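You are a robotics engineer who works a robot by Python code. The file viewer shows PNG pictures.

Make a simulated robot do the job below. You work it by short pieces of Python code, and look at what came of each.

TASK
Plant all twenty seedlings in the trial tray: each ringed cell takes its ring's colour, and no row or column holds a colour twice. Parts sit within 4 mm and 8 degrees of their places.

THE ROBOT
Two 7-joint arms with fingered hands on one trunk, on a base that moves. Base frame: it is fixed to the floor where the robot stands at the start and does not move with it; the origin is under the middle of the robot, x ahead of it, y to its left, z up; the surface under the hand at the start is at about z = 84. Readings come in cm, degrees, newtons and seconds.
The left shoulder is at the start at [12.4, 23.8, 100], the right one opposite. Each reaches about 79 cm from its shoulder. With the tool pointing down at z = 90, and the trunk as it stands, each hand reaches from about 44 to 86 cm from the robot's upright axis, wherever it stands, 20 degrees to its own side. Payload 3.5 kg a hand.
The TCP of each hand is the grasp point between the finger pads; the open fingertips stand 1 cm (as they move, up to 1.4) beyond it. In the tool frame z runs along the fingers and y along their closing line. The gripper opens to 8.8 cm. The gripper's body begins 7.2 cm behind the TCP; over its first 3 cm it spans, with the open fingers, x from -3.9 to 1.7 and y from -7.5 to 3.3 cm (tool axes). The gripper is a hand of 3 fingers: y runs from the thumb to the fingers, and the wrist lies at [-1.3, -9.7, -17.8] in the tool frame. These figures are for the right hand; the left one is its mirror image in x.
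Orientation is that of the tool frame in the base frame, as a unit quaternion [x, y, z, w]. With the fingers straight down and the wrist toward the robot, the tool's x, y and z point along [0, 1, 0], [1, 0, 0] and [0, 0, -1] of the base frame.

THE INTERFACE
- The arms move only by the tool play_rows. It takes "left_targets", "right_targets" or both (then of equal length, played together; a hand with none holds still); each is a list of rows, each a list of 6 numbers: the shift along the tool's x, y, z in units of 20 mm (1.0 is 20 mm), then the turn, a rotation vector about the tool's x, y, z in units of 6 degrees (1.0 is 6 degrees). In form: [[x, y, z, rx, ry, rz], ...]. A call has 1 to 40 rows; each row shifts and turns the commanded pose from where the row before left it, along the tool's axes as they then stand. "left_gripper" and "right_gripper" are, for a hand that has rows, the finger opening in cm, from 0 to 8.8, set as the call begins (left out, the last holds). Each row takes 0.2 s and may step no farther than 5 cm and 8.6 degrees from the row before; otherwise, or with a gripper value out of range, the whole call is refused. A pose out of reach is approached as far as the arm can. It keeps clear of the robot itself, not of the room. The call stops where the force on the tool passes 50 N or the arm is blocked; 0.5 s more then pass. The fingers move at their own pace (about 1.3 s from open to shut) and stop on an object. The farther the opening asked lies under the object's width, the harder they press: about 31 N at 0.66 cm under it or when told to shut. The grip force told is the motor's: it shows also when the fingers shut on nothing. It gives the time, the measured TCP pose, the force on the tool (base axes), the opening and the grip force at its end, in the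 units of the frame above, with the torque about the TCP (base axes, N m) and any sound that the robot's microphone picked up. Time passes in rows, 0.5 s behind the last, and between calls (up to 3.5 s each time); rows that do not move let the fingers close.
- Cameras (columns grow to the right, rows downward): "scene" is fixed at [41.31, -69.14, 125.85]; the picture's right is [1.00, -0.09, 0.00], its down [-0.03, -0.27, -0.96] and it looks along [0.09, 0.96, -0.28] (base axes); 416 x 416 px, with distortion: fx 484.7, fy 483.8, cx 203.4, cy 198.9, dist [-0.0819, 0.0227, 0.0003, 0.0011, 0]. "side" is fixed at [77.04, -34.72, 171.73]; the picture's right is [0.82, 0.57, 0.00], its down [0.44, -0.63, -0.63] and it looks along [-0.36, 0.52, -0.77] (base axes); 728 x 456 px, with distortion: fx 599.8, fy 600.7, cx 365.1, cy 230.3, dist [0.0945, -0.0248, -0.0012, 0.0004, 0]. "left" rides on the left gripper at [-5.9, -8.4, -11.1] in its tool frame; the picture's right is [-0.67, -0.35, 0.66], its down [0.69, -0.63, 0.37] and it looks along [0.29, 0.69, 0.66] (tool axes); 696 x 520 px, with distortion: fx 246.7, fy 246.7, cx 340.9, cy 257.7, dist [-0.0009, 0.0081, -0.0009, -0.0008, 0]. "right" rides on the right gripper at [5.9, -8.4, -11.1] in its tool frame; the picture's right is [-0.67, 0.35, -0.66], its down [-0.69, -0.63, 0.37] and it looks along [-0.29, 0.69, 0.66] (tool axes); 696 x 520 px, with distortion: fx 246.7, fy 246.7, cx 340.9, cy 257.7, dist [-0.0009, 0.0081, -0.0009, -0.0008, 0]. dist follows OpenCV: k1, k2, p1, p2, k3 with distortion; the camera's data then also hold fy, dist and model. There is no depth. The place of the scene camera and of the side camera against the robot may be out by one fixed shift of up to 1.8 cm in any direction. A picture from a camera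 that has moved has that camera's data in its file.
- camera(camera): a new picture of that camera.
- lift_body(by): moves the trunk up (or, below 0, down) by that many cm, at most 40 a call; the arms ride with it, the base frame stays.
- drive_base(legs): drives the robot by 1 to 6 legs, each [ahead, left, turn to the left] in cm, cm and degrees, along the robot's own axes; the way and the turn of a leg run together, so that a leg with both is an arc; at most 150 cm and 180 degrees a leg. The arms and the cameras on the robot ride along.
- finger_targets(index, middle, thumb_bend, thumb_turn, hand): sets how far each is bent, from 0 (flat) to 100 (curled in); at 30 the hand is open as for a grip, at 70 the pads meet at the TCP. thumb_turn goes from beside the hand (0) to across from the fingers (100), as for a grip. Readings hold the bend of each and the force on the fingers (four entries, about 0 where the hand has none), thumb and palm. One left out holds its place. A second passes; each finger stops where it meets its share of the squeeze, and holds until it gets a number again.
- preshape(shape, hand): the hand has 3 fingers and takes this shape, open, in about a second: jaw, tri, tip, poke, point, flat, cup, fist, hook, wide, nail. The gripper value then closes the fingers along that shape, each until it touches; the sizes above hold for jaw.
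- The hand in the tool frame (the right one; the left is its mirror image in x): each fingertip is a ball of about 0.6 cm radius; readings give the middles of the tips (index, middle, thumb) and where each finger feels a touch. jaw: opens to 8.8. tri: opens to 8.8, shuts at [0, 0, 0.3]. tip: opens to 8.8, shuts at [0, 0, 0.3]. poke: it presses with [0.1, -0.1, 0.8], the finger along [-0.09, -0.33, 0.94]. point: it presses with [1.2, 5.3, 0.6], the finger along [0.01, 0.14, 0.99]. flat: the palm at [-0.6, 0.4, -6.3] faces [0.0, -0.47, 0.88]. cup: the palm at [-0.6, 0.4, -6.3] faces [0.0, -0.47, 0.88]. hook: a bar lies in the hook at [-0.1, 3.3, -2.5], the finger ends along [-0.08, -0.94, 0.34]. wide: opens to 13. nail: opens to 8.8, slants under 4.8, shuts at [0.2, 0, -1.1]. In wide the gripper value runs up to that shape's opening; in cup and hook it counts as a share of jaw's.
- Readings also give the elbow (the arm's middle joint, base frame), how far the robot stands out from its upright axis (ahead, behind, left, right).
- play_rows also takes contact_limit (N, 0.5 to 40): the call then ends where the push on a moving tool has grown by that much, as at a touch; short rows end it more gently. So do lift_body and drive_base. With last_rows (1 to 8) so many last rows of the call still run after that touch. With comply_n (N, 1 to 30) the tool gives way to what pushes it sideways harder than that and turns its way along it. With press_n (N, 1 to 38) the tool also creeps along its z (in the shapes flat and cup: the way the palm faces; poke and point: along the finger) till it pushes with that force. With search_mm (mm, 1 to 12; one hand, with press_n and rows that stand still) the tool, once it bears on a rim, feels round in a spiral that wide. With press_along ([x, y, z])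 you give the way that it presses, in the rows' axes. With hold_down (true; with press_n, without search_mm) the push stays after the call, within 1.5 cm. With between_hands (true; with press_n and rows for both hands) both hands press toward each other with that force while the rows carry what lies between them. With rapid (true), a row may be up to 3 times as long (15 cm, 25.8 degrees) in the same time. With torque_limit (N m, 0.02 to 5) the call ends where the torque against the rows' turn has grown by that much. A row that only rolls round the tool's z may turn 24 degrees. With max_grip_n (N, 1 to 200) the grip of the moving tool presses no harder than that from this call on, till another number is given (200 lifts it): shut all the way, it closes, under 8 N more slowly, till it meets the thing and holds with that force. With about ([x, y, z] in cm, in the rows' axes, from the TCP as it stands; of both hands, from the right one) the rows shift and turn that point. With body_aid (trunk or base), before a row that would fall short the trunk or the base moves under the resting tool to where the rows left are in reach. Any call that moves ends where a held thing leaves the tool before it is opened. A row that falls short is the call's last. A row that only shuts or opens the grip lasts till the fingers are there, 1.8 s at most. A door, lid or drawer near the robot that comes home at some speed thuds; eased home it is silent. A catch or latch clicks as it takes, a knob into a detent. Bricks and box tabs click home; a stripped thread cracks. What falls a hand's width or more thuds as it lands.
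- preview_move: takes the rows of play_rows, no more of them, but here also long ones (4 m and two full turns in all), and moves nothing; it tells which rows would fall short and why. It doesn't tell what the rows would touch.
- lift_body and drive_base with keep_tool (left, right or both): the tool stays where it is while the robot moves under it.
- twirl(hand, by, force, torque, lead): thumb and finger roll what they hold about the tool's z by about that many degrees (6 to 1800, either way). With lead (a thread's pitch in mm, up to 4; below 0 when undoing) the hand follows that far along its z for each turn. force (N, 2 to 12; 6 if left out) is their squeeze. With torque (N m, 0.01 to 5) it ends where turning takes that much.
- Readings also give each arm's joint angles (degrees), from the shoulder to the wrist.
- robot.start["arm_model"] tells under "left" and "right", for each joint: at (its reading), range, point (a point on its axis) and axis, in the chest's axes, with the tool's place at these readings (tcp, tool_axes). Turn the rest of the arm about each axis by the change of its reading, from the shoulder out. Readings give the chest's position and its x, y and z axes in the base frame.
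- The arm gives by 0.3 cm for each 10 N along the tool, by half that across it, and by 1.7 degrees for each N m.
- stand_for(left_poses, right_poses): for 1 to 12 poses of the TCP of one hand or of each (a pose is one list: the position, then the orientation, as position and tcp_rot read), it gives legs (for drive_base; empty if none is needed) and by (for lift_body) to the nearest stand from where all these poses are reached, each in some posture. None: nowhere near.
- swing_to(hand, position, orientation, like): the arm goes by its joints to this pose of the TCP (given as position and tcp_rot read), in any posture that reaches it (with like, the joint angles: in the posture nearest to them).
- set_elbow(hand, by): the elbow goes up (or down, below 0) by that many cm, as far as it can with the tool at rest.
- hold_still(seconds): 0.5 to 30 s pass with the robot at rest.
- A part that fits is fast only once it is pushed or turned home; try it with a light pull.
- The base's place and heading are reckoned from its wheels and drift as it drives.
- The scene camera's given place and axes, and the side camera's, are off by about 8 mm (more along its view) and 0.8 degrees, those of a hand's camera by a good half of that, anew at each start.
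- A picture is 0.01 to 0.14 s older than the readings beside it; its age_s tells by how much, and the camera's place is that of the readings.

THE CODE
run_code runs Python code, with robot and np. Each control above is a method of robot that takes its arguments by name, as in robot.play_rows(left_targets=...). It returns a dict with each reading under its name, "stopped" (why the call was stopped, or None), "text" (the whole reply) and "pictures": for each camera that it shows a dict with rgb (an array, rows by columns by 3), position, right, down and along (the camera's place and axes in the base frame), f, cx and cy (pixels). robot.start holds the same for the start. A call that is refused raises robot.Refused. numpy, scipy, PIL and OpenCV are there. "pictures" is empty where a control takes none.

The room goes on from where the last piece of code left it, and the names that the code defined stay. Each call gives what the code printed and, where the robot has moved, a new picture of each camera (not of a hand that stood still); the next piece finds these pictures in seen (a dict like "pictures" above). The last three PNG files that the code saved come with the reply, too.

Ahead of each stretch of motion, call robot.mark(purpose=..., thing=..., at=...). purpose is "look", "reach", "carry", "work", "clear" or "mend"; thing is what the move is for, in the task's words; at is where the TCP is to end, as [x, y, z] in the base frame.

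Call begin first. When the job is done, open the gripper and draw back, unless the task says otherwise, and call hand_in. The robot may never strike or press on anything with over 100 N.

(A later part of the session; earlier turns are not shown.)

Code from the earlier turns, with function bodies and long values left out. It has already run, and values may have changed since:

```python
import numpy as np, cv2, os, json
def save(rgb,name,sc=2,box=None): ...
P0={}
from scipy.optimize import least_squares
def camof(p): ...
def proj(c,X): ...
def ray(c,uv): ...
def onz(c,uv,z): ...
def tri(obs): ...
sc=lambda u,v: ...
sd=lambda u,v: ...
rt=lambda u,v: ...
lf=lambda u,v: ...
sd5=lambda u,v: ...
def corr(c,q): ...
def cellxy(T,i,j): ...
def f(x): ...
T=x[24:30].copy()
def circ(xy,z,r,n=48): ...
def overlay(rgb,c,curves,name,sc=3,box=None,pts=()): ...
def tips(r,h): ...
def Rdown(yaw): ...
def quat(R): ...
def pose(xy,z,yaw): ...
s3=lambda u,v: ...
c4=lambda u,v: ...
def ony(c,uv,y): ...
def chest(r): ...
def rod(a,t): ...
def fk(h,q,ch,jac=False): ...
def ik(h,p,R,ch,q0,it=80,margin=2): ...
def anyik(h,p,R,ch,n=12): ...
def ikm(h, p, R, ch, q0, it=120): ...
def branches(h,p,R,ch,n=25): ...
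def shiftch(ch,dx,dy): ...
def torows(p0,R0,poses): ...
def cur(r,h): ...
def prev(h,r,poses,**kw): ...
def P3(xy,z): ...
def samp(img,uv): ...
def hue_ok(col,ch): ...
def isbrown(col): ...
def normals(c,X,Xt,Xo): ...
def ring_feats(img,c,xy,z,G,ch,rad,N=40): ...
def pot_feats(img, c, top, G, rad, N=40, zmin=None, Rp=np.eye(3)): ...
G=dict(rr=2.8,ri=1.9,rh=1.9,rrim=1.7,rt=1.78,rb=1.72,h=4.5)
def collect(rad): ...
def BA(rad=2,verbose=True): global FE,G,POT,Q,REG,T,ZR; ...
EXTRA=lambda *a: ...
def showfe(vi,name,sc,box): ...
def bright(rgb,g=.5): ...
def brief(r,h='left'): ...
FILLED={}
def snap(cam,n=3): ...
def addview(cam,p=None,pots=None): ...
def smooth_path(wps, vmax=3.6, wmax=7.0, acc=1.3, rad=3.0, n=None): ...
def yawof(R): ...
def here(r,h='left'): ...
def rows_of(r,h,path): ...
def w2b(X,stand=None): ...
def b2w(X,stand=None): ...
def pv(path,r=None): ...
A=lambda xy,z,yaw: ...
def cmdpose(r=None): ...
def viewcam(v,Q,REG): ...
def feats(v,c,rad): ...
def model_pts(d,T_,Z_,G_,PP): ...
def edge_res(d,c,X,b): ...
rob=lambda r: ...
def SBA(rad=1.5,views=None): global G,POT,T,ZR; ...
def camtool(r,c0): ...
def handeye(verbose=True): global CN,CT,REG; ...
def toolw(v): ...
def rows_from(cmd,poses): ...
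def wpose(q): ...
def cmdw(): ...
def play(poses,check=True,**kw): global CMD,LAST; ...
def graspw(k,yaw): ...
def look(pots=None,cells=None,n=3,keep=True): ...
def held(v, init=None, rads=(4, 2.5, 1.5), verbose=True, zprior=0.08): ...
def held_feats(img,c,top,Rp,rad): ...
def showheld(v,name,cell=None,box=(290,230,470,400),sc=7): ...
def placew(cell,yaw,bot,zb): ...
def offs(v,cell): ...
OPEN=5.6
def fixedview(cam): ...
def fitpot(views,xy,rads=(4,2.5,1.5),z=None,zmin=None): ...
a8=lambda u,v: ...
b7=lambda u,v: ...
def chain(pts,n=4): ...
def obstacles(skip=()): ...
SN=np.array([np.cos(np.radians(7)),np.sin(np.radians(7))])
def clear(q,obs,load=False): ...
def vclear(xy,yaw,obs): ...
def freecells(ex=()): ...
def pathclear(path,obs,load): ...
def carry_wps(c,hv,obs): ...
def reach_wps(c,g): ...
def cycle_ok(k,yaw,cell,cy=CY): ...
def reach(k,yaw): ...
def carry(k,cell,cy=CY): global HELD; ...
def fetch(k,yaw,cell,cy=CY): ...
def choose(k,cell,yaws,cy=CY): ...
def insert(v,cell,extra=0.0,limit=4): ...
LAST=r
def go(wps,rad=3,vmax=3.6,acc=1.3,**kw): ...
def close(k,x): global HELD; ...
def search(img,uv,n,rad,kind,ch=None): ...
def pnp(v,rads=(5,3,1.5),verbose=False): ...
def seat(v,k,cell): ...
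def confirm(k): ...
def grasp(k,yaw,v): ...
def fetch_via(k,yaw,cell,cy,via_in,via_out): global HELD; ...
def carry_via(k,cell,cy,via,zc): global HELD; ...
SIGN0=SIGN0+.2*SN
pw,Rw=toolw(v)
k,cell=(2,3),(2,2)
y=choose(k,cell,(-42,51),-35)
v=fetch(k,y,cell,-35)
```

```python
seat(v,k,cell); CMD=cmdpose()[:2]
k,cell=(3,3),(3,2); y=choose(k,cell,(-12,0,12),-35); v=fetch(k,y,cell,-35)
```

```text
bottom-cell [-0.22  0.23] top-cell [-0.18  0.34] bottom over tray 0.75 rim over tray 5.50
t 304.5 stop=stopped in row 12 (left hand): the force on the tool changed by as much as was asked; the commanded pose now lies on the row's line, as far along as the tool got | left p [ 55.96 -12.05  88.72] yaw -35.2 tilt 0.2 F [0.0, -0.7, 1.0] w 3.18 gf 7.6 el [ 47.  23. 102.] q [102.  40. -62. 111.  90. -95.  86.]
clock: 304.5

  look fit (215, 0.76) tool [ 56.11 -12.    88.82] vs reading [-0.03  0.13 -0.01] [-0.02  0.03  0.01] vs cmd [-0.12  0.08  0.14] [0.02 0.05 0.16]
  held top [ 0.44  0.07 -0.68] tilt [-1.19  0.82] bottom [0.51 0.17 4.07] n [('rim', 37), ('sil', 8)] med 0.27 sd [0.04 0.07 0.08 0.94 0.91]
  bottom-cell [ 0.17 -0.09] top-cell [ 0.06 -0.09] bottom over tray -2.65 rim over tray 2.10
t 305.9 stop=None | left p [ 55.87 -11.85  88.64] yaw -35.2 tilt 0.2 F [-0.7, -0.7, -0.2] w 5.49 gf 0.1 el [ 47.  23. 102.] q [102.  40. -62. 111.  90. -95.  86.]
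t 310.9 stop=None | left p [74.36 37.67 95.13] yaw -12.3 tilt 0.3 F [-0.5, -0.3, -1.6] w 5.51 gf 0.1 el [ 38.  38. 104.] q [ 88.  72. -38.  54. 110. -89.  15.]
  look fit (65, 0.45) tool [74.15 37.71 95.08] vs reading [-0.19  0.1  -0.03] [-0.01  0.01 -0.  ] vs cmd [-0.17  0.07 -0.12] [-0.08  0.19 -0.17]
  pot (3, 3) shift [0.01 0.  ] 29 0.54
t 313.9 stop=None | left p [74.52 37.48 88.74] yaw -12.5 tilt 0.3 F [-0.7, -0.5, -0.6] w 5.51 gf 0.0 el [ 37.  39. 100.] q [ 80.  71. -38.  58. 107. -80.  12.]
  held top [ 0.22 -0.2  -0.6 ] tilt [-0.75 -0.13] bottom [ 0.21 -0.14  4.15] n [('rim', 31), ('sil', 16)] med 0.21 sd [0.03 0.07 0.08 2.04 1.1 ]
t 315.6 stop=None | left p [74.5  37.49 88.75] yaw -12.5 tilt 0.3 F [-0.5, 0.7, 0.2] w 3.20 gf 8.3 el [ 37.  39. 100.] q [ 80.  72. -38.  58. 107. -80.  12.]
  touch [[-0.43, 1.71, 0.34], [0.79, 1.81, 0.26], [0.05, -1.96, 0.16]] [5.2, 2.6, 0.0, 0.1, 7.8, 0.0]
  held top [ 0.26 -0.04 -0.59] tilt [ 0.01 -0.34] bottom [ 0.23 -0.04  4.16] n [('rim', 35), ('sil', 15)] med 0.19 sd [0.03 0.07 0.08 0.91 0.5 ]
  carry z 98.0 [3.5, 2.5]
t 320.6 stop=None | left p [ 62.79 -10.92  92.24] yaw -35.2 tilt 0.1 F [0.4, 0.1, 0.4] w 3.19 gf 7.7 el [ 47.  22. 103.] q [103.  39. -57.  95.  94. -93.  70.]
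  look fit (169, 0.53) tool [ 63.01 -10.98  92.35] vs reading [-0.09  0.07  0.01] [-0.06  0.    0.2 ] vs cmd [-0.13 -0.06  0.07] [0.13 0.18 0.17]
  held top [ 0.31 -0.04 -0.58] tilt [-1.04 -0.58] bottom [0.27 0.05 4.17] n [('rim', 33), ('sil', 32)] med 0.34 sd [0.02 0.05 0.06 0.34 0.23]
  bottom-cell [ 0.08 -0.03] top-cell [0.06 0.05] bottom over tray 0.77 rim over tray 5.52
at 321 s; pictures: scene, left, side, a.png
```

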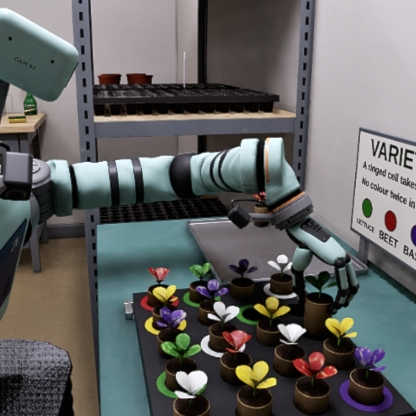

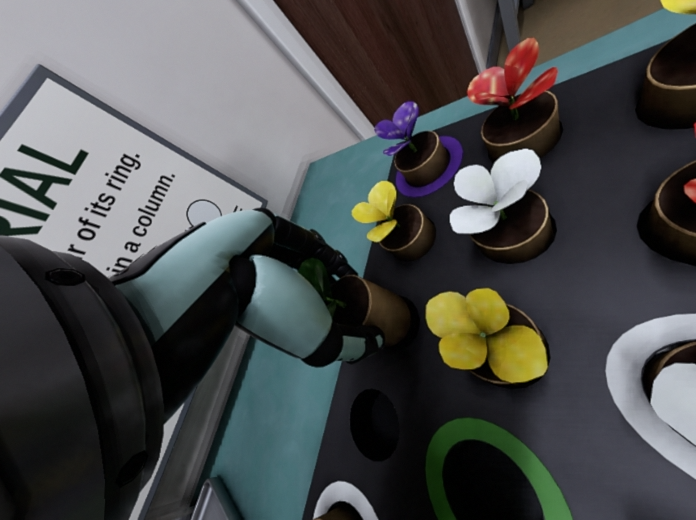

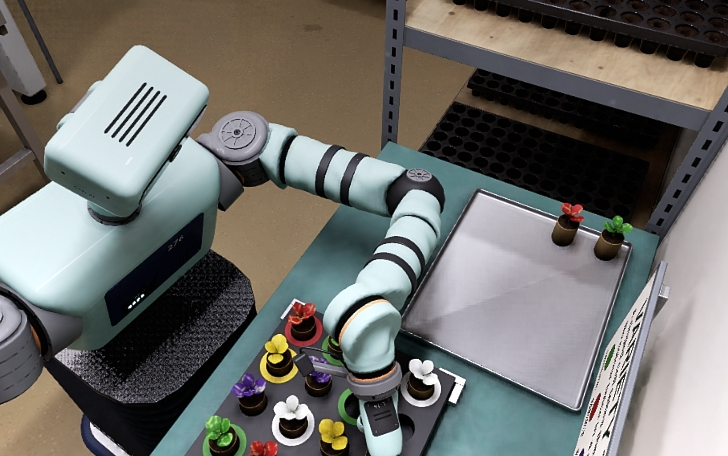

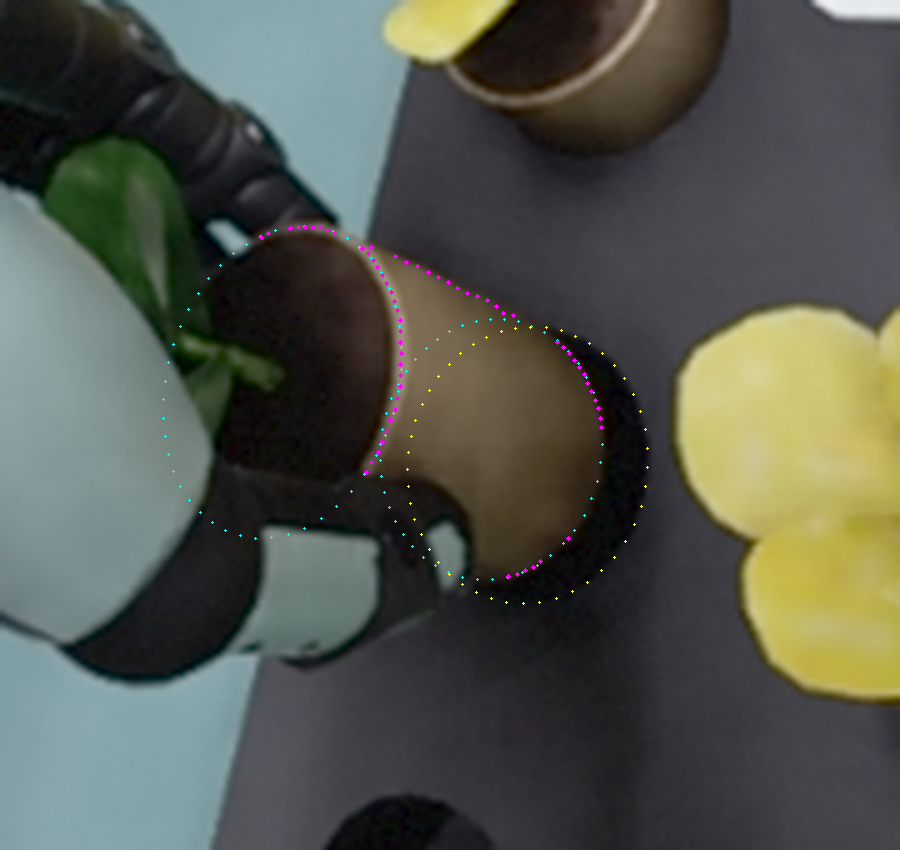

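```python
seat(v,k,cell); CMD=cmdpose()[:2]
k,cell=(2,4),(3,1); y=choose(k,cell,(46,55),-34); v=fetch(k,y,cell,-34)
```

```text
bottom-cell [ 0.08 -0.03] top-cell [0.06 0.05] bottom over tray 0.77 rim over tray 5.52
t 323.4 stop=stopped in row 12 (left hand): the force on the tool changed by as much as was asked; the commanded pose now lies on the row's line, as far along as the tool got | left p [ 62.97 -10.83  88.88] yaw -35.1 tilt 0.2 F [0.3, -0.6, 0.7] w 3.20 gf 8.1 el [ 47.  23. 101.] q [ 99.  38. -58.  96.  90. -90.  70.]
clock: 323.4

  look fit (134, 0.56) tool [ 63.07 -10.86  89.04] vs reading [-0.05  0.02  0.03] [0.07 0.03 0.08] vs cmd [-0.01  0.08  0.09] [0.13 0.19 0.19]
  held top [ 0.31 -0.01 -0.58] tilt [-0.47  0.77] bottom [0.37 0.03 4.17] n [('rim', 38), ('sil', 8)] med 0.21 sd [0.03 0.07 0.08 0.9  0.86]
  bottom-cell [0.18 0.19] top-cell [0.13 0.15] bottom over tray -2.54 rim over tray 2.21
t 324.8 stop=None | left p [ 62.97 -10.81  88.85] yaw -35.1 tilt 0.2 F [-0.2, -0.2, 0.7] w 5.43 gf 0.1 el [ 47.  22. 101.] q [ 99.  38. -58.  96.  90. -90.  70.]
t 329.9 stop=None | left p [66.76 44.02 95.02] yaw 45.6 tilt 0.3 F [0.3, 0.4, -0.6] w 5.44 gf 0.1 el [ 31.  42. 107.] q [ 91.  90. -59.  82.  97. -99.  91.]
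  look fit (75, 0.39) tool [66.56 43.87 95.04] vs reading [-0.13  0.   -0.12] [-0.01  0.02 -0.01] vs cmd [-0.3   0.15 -0.16] [ 0.24  0.08 -0.23]
  pot (2, 4) shift [-0. -0.] 32 0.36
t 333.0 stop=None | left p [66.99 43.65 88.81] yaw 45.6 tilt 0.3 F [-0.2, 0.2, 0.8] w 5.44 gf 0.0 el [ 31.  43. 106.] q [ 84.  90. -60.  85.  91. -90.  93.]
  held top [ 0.27 -0.04 -0.61] tilt [-0.1  -0.27] bottom [ 0.25 -0.03  4.14] n [('rim', 23), ('sil', 12)] med 0.29 sd [0.04 0.09 0.08 2.38 1.44]
t 334.7 stop=None | left p [66.99 43.66 88.84] yaw 45.6 tilt 0.3 F [0.3, 0.5, 0.8] w 3.13 gf 5.3 el [ 31.  43. 106.] q [ 84.  90. -60.  85.  91. -90.  93.]
  touch [[-0.35, 1.71, 0.36], [0.85, 1.73, 0.41], [0.01, -1.94, 0.33]] [3.1, 1.9, 0.0, 0.0, 5.0, 0.0]
  held top [ 0.26 -0.12 -0.61] tilt [-0.17 -0.43] bottom [ 0.22 -0.11  4.14] n [('rim', 23), ('sil', 12)] med 0.29 sd [0.04 0.09 0.08 2.38 1.48]
  carry z 99.0 [3.5, 2.5]
  cmd drift [-0.13 -0.04  0.03]
t 339.7 stop=None | left p [61.82 -4.02 92.19] yaw -34.1 tilt 0.3 F [0.1, 0.2, -0.1] w 3.14 gf 5.3 el [ 45.  29. 103.] q [ 98.  50. -55. 105.  97. -92.  69.]
  look fit (172, 0.56) tool [62.01 -4.09 92.37] vs reading [-0.01  0.16 -0.05] [-0.    0.05  0.06] vs cmd [-0.36  0.11  0.1 ] [0.01 0.19 0.13]
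  held top [ 0.34 -0.08 -0.58] tilt [ 0.11 -0.45] bottom [ 0.3  -0.09  4.17] n [('rim', 35), ('sil', 47)] med 0.33 sd [0.02 0.04 0.06 0.32 0.21]
  bottom-cell [-0.19  0.21] top-cell [-0.14  0.23] bottom over tray 0.79 rim over tray 5.54
at 340 s; pictures: scene, left, side, a.png
```

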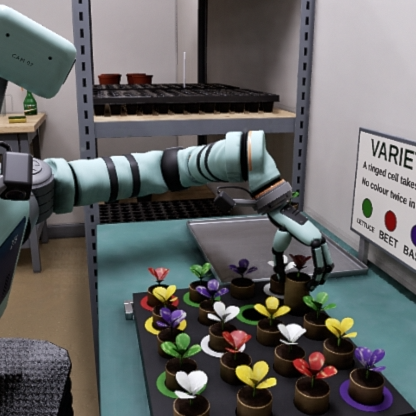

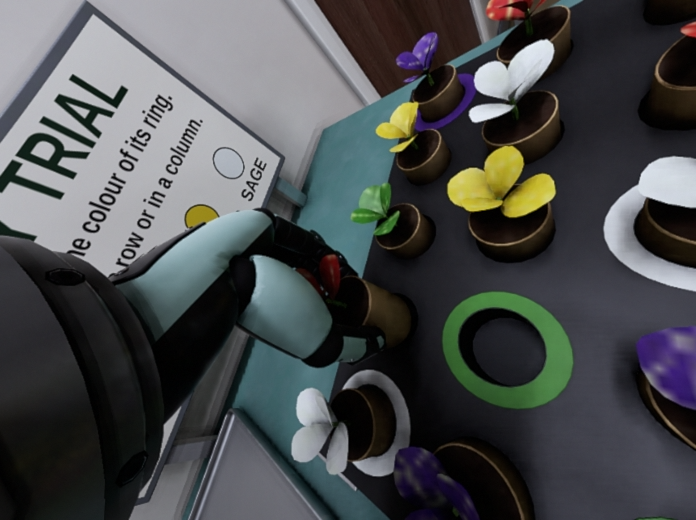

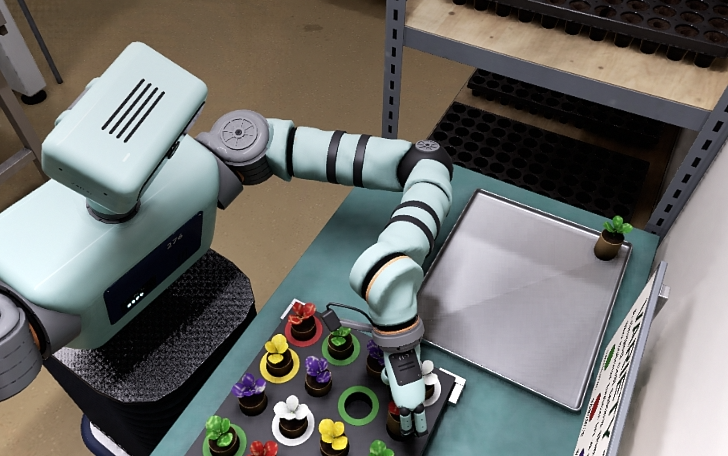

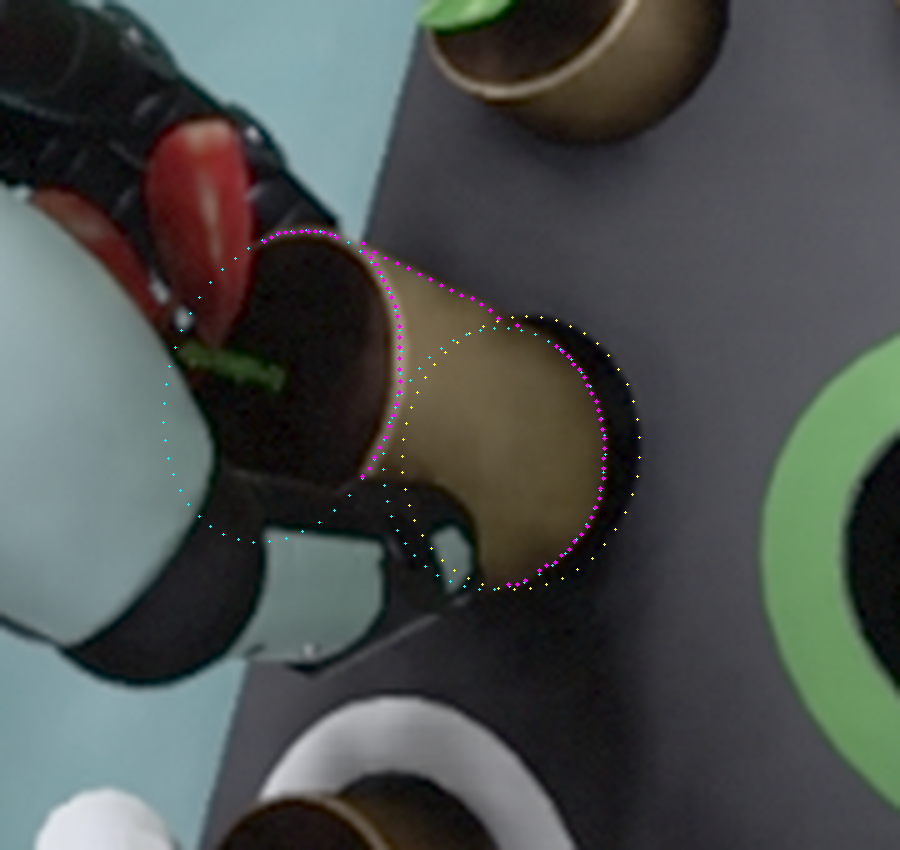

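```python
ERRC=np.array([-.18,0.07,.06,0])
seat(v,k,cell); CMD=cmdpose()[:2]
k,cell=(3,4),(2,1); y=choose(k,cell,(28,38),-38); v=fetch(k,y,cell,-38)
```

```text
bottom-cell [-0.19  0.21] top-cell [-0.14  0.23] bottom over tray 0.79 rim over tray 5.54
t 342.5 stop=stopped in row 12 (left hand): the force on the tool changed by as much as was asked; the commanded pose now lies on the row's line, as far along as the tool got | left p [62.25 -4.44 88.91] yaw -34.1 tilt 0.3 F [0.3, -0.3, 1.6] w 3.09 gf 8.1 el [ 45.  28. 101.] q [ 94.  49. -56. 105.  92. -89.  68.]
clock: 342.5

  look fit (158, 0.67) tool [62.29 -4.44 89.  ] vs reading [-0.1  -0.08 -0.12] [0.01 0.04 0.04] vs cmd [-0.2   0.01  0.06] [-0.02  0.23  0.11]
  held top [ 0.36 -0.03 -0.59] tilt [-0.93  2.4 ] bottom [0.56 0.05 4.15] n [('rim', 34), ('sil', 5)] med 0.21 sd [0.03 0.07 0.08 1.13 1.1 ]
  bottom-cell [ 0.35 -0.  ] top-cell [ 0.2  -0.12] bottom over tray -2.56 rim over tray 2.18
t 343.8 stop=None | left p [62.21 -4.3  88.91] yaw -34.1 tilt 0.3 F [-0.5, 0.0, -0.4] w 5.66 gf 0.1 el [ 45.  28. 101.] q [ 94.  49. -56. 105.  92. -89.  68.]
t 348.6 stop=None | left p [73.92 45.02 95.14] yaw 27.6 tilt 0.2 F [-0.6, -0.5, 0.4] w 5.69 gf 0.1 el [ 37.  39. 105.] q [ 94.  76. -50.  54.  93. -89.  54.]
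  look fit (32, 0.22) tool [73.92 44.9  95.22] vs reading [-0.24  0.06 -0.02] [-0.    0.01  0.  ] vs cmd [-0.32 -0.04  0.02] [ 0.01  0.29 -0.11]
  pot (3, 4) shift [0. 0.] 30 0.23
t 351.6 stop=None | left p [74.48 45.08 88.65] yaw 27.6 tilt 0.2 F [0.5, 0.0, 0.3] w 5.69 gf 0.1 el [ 36.  40. 102.] q [ 85.  76. -50.  58.  90. -80.  54.]
  held top [ 0.09 -0.1  -0.61] tilt [-0.48 -0.12] bottom [ 0.08 -0.06  4.14] n [('rim', 36), ('sil', 10)] med 0.19 sd [0.03 0.07 0.08 1.49 0.87]
t 353.4 stop=None | left p [74.46 45.09 88.64] yaw 27.6 tilt 0.3 F [-0.7, 0.1, -0.7] w 3.10 gf 8.1 el [ 36.  40. 102.] q [ 85.  76. -50.  58.  90. -80.  54.]
  touch [[-0.55, 1.6, 0.22], [0.65, 1.53, 0.38], [0.07, -2.08, 0.21]] [4.8, 2.5, 0.0, 0.0, 7.7, 0.0]
  held top [ 0.08 -0.12 -0.6 ] tilt [-0.34  0.96] bottom [ 0.16 -0.09  4.15] n [('rim', 36), ('sil', 9)] med 0.20 sd [0.03 0.07 0.08 1.25 0.78]
  carry z 99.0 [3.5, 2.5]
t 358.8 stop=None | left p [55.3  -5.03 92.14] yaw -38.2 tilt 0.2 F [0.1, -0.1, 0.1] w 3.03 gf 7.5 el [ 45.  30. 103.] q [100.  53. -55. 119. 100. -94.  78.]
  look fit (198, 0.73) tool [55.45 -5.21 92.3 ] vs reading [-0.08  0.08  0.03] [0.05 0.04 0.09] vs cmd [-0.27 -0.17  0.01] [ 0.1  -0.09  0.09]
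  held top [ 0.11 -0.09 -0.57] tilt [-1.1   0.47] bottom [0.15 0.   4.18] n [('rim', 40), ('sil', 23)] med 0.24 sd [0.02 0.05 0.07 0.45 0.26]
  bottom-cell [ 0.02 -0.26] top-cell [-0.08 -0.24] bottom over tray 0.71 rim over tray 5.46
at 359 s; pictures: scene, left, side, a.png
```

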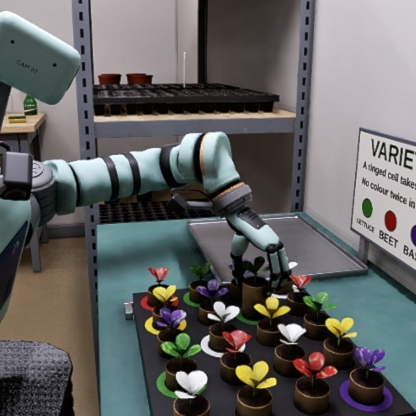

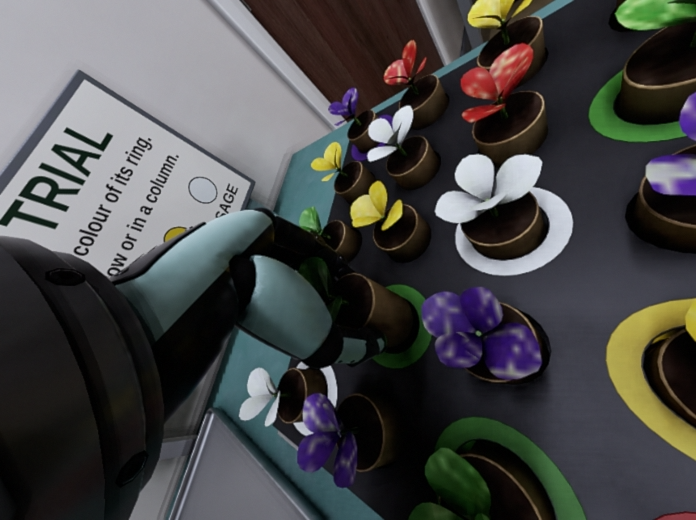

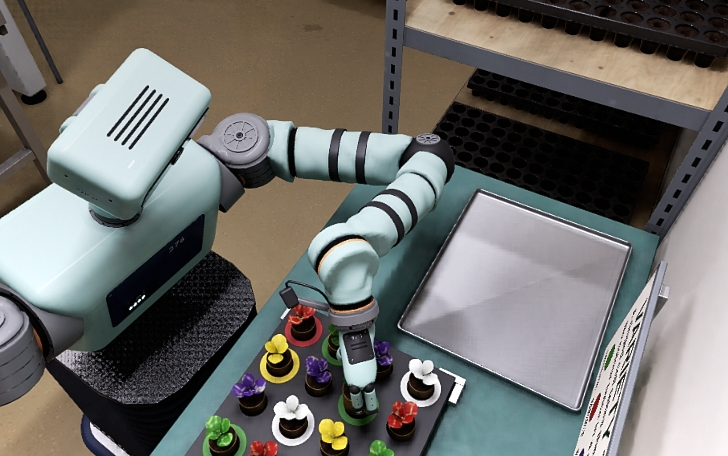

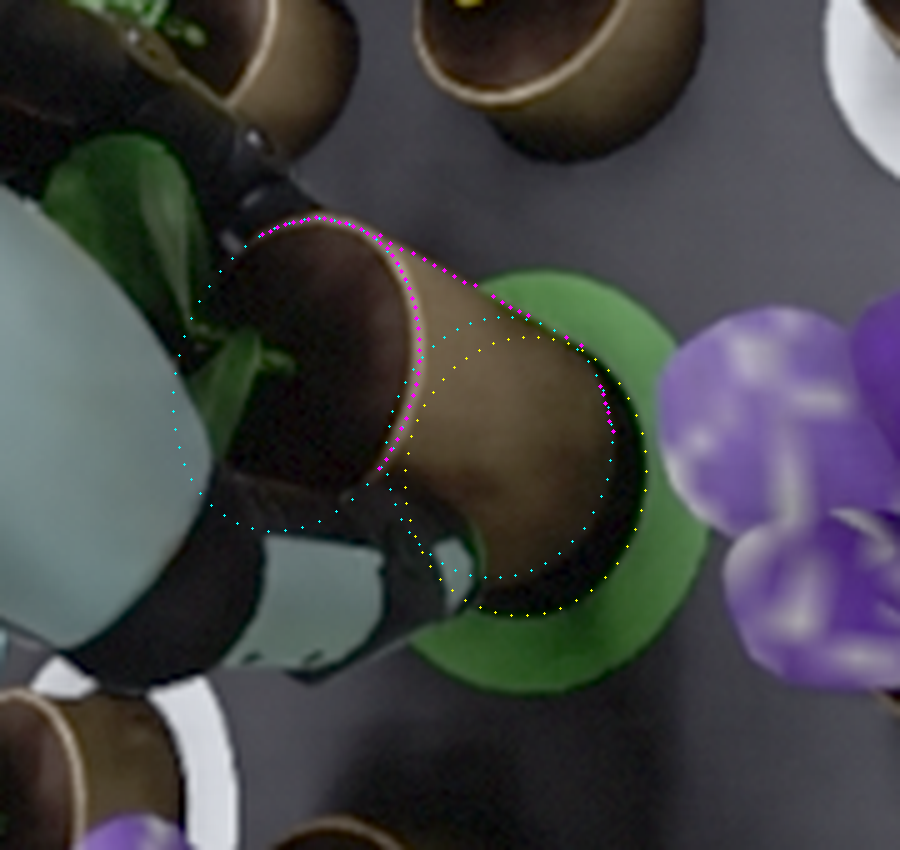

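```python
r=insert(v,cell)
v2=look(cells=freecells(),keep=False,n=2); held(v2,v['held']['x']); b,t=offs(v2,cell); assert t[2]-T[5]<2.35
c=cmdw(); end=np.array([50,17,106,-48.])
robot.mark(purpose='clear',thing='green seedling',at=w2b(end[:3]).round(1).tolist())
play([CMD],check=False,left_gripper=OPEN); FILLED[cell]='G'
r=go([np.r_[c[:2],99,c[3]],end],rad=4)
vl=look(cells=freecells(),n=5); vs=fixedview('side'); vc=fixedview('scene')
save(vs['img'].round().astype(np.uint8),'a.png',4,(170,270,500,456))
save(vc['img'].round().astype(np.uint8),'b.png',5,(115,240,416,416))
save(bright(vl['img'],.75),'c.png',4,(330,80,696,400))
```

```text
t 361.8 stop=stopped in row 12 (left hand): the force on the tool changed by as much as was asked; the commanded pose now lies on the row's line, as far along as the tool got | left p [55.38 -4.53 88.77] yaw -38.2 tilt 0.2 F [0.7, -1.6, 1.0] w 3.12 gf 8.2 el [ 44.  30. 101.] q [ 95.  53. -56. 120.  94. -92.  77.]
clock: 361.8

  look fit (171, 0.75) tool [55.58 -4.78 88.91] vs reading [-0.13 -0.    0.12] [0.1  0.03 0.16] vs cmd [-0.18 -0.    0.14] [ 0.12 -0.07  0.05]
  held top [ 0.04 -0.03 -0.57] tilt [-0.99 -0.01] bottom [0.04 0.05 4.18] n [('rim', 33), ('sil', 8)] med 0.13 sd [0.03 0.07 0.08 0.98 0.71]
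  bottom-cell [0.12 0.06] top-cell [0.05 0.1 ] bottom over tray -2.67 rim over tray 2.08
t 363.4 stop=None | left p [55.39 -4.48 88.76] yaw -38.2 tilt 0.2 F [0.4, 0.3, -1.6] w 5.50 gf 0.1 el [ 44.  30. 101.] q [ 95.  53. -56. 120.  94. -92.  77.]
t 366.9 stop=None | left p [ 49.96  17.06 106.09] yaw -47.9 tilt 0.2 F [0.0, -0.6, -0.1] w 5.48 gf 0.1 el [ 27.  44. 110.] q [ 91.  97. -30. 116. 147. -96.  35.]
  look fit (323, 0.48) tool [ 49.81  16.88 106.15] vs reading [-0.08 -0.04 -0.01] [0.   0.01 0.08] vs cmd [-0.19 -0.12  0.15] [-0.17 -0.01  0.39]
at 367 s; pictures: scene, left, side, a.png, b.png, c.png
```

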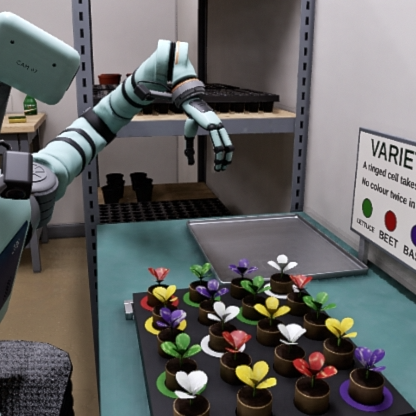

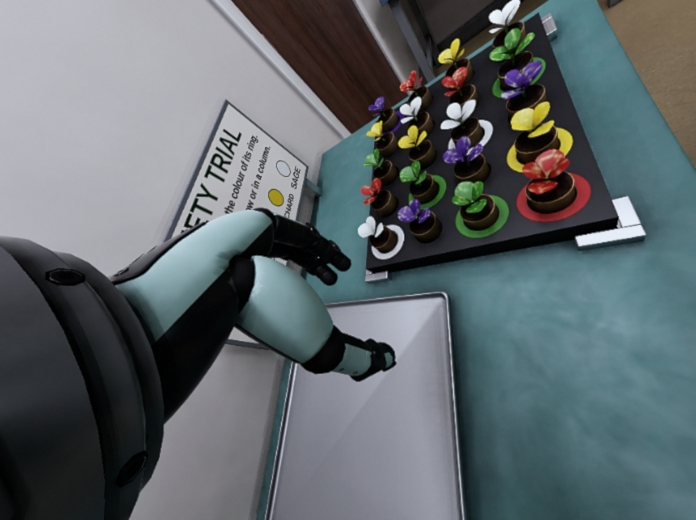

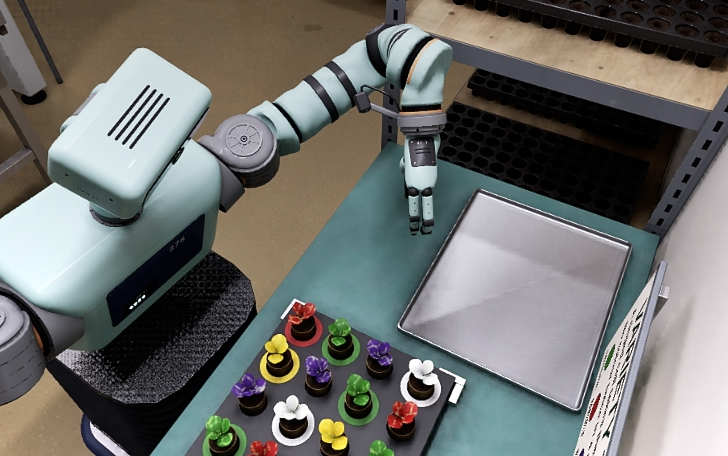

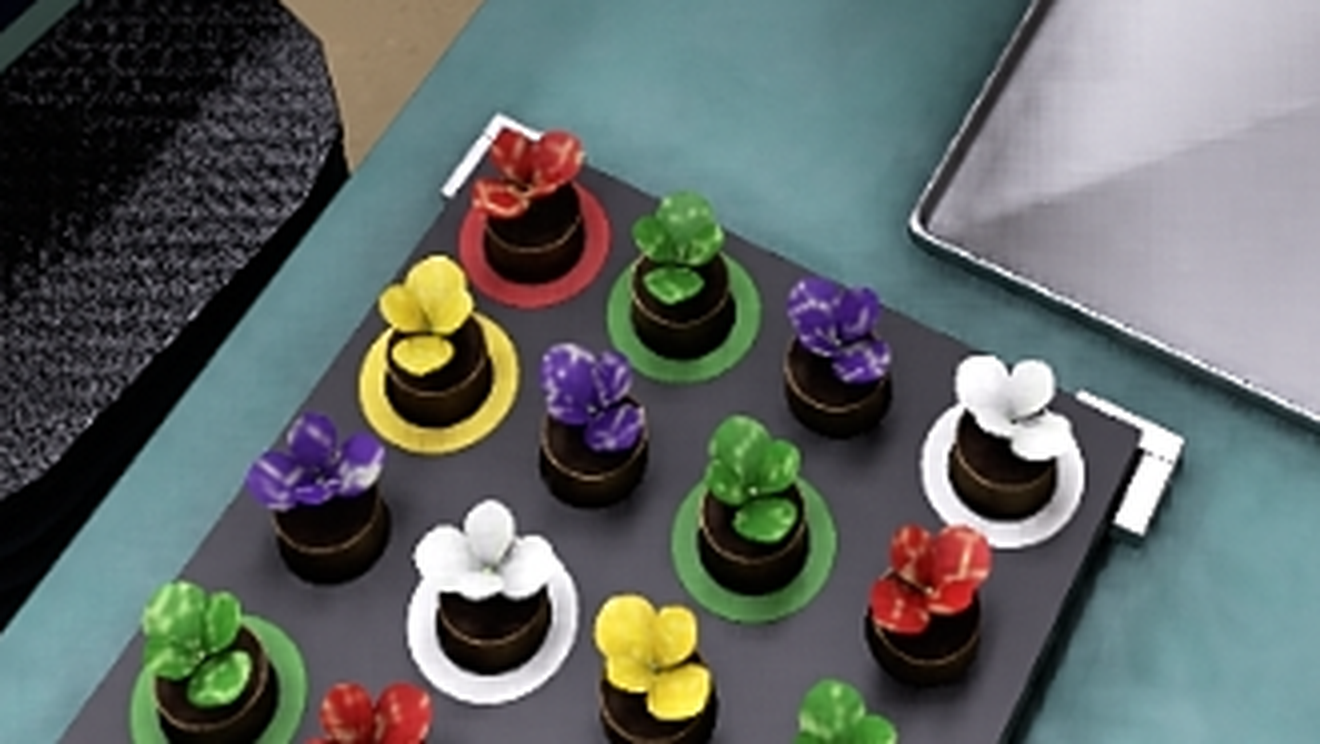

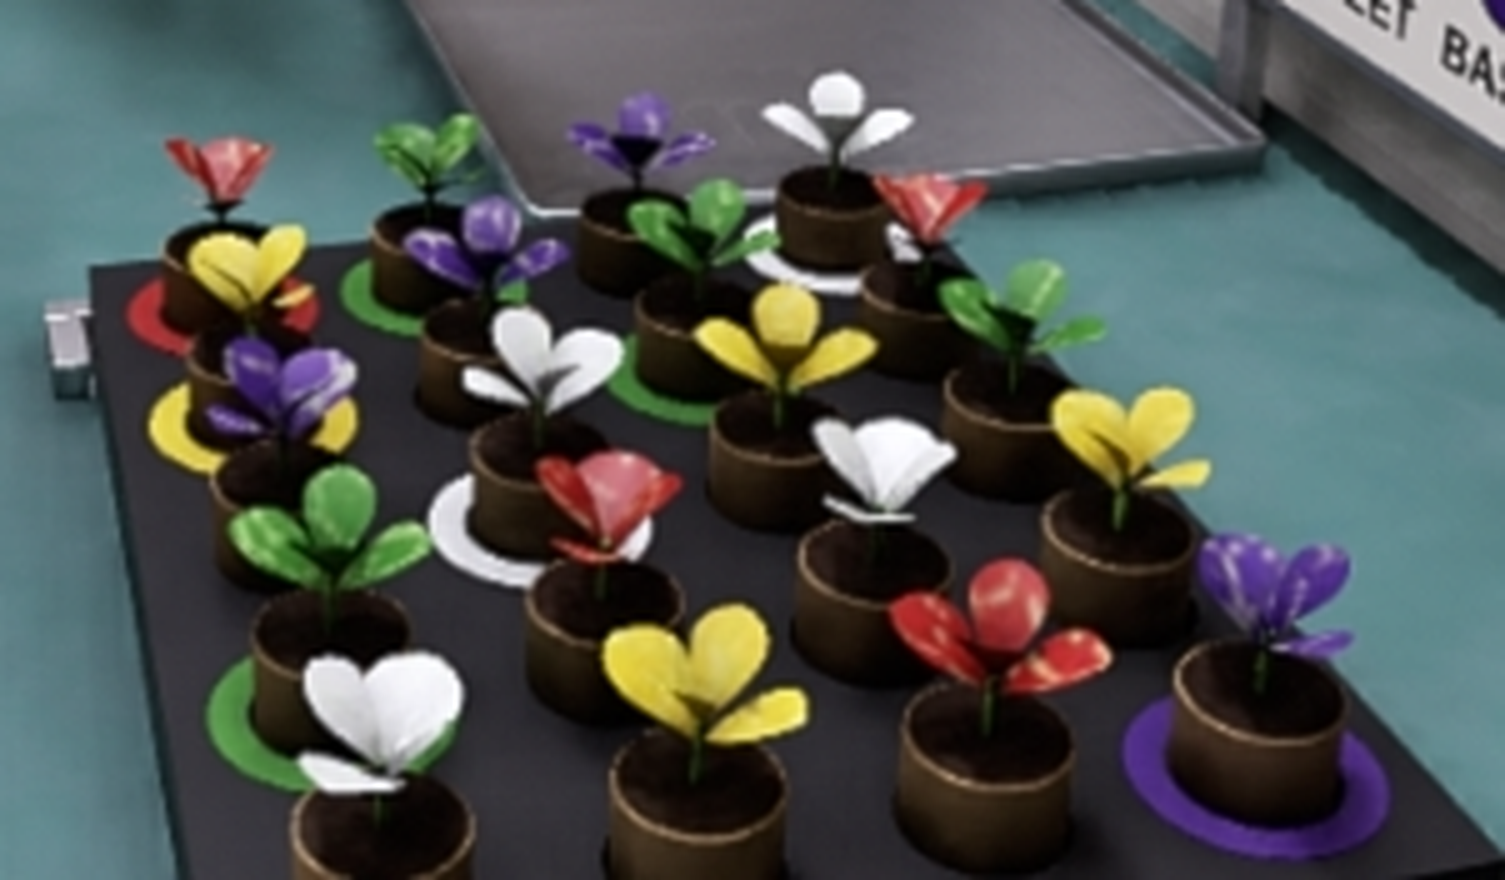

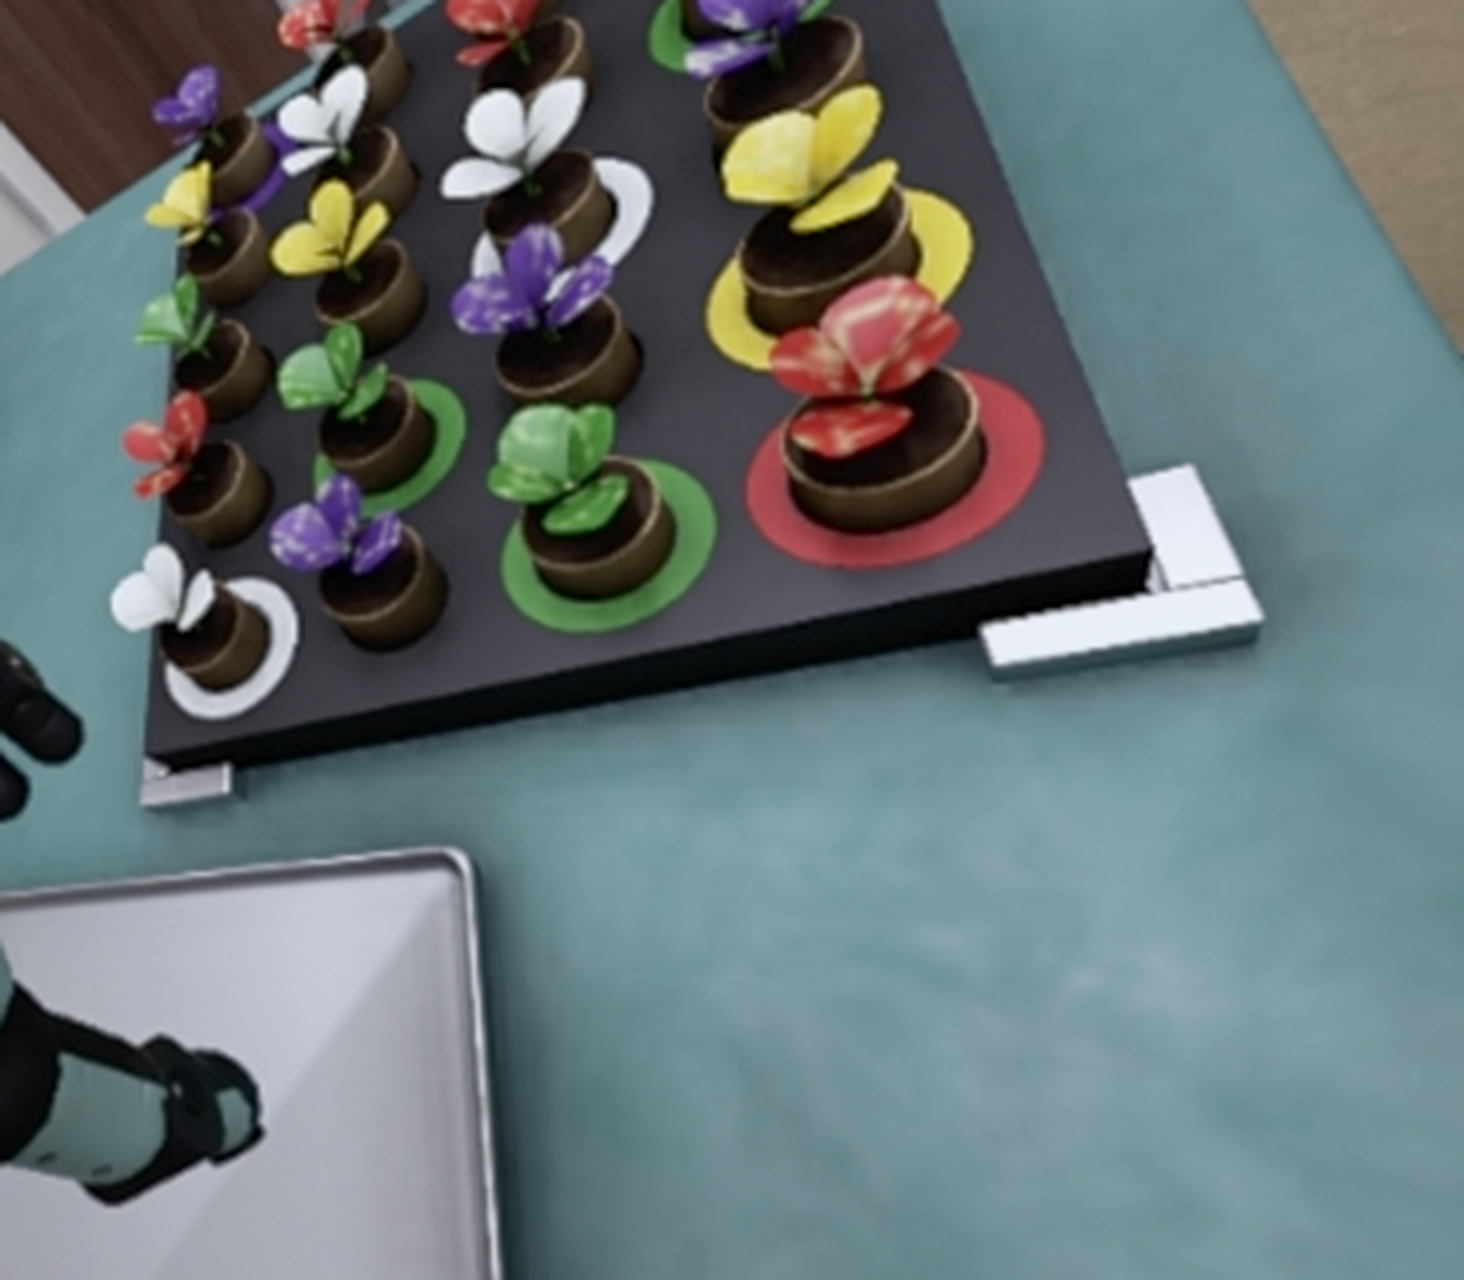

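```python
def fitrim(views,xy,z):
    x=np.r_[xy,z]; x0=x.copy()
    for rad in (2.5,1.5):
        F=[(v,f) for v in views for f in pot_feats(v['img'],v['cw'],x,G,rad,N=60) if f[0]=='rim']
        def res(x): return np.concatenate([((proj(v['cw'],x+f[1]*G['rrim'])-f[3])*f[4]).sum(1)/.4 for v,f in F])
        s=least_squares(lambda x:np.r_[rob(res(x)),(x-x0)/.4],x); x=s.x
    return x,len(res(x)),len(F)
for j in range(5):
    s_=''
    for i in range(4):
        x,n,m=fitrim([vs,vc,vl],cellxy(T,i,j),T[5]+2.1); s_+=' | %s off %.1fmm h %.2f n%d/%d'%(FILLED[(i,j)],10*np.linalg.norm(x[:2]-cellxy(T,i,j)),x[2]-T[5],n,m)
    print(s_)
print(LAST['left_elbow'],b2w(LAST['left_elbow']),LAST['left_force'],LAST['left_wrist_torque'])
print(fk('left',LAST['left_joint angles'],chest(LAST))[2])
save(bright(vs['img'],.7),'a.png',7,(320,0,470,170))
save(bright(vc['img'],.7),'b.png',7,(40,20,220,200))
save(bright(P0['side']['rgb'],.7),'c.png',7,(320,0,470,170))
```

```text
| R off 1.3mm h 2.21 n60/3 | G off 1.7mm h 2.21 n53/3 | P off 1.6mm h 2.22 n58/3 | W off 1.0mm h 2.18 n62/3
 | Y off 1.5mm h 2.22 n67/3 | P off 1.7mm h 2.20 n68/3 | G off 1.7mm h 2.21 n65/3 | R off 1.7mm h 2.21 n70/3
 | P off 1.7mm h 2.21 n60/3 | W off 1.6mm h 2.19 n54/3 | Y off 1.0mm h 2.20 n56/2 | G off 1.9mm h 2.21 n53/2
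 | G off 1.1mm h 2.19 n42/3 | R off 1.3mm h 2.20 n36/2 | W off 1.3mm h 2.20 n52/2 | Y off 1.7mm h 2.20 n57/2
 | W off 1.3mm h 2.27 n23/2 | Y off 0.7mm h 2.25 n54/2 | R off 1.2mm h 2.17 n47/2 | P off 1.1mm h 2.19 n51/2
[27.3, 43.6, 109.76] [ 27.42  43.36 109.83] [0.0, -0.6, -0.1] [-0.01, -0.02, -0.04]
[[ 14.82  10.14  99.98]
 [ 17.34  16.27 101.19]
 [ 19.76  24.75 103.18]
 [ 27.45  43.51 109.61]
 [ 33.79  38.95 115.18]
 [ 43.91  24.98 124.15]
 [ 46.14  22.52 119.77]]
at 367 s; pictures: a.png, b.png, c.png
```

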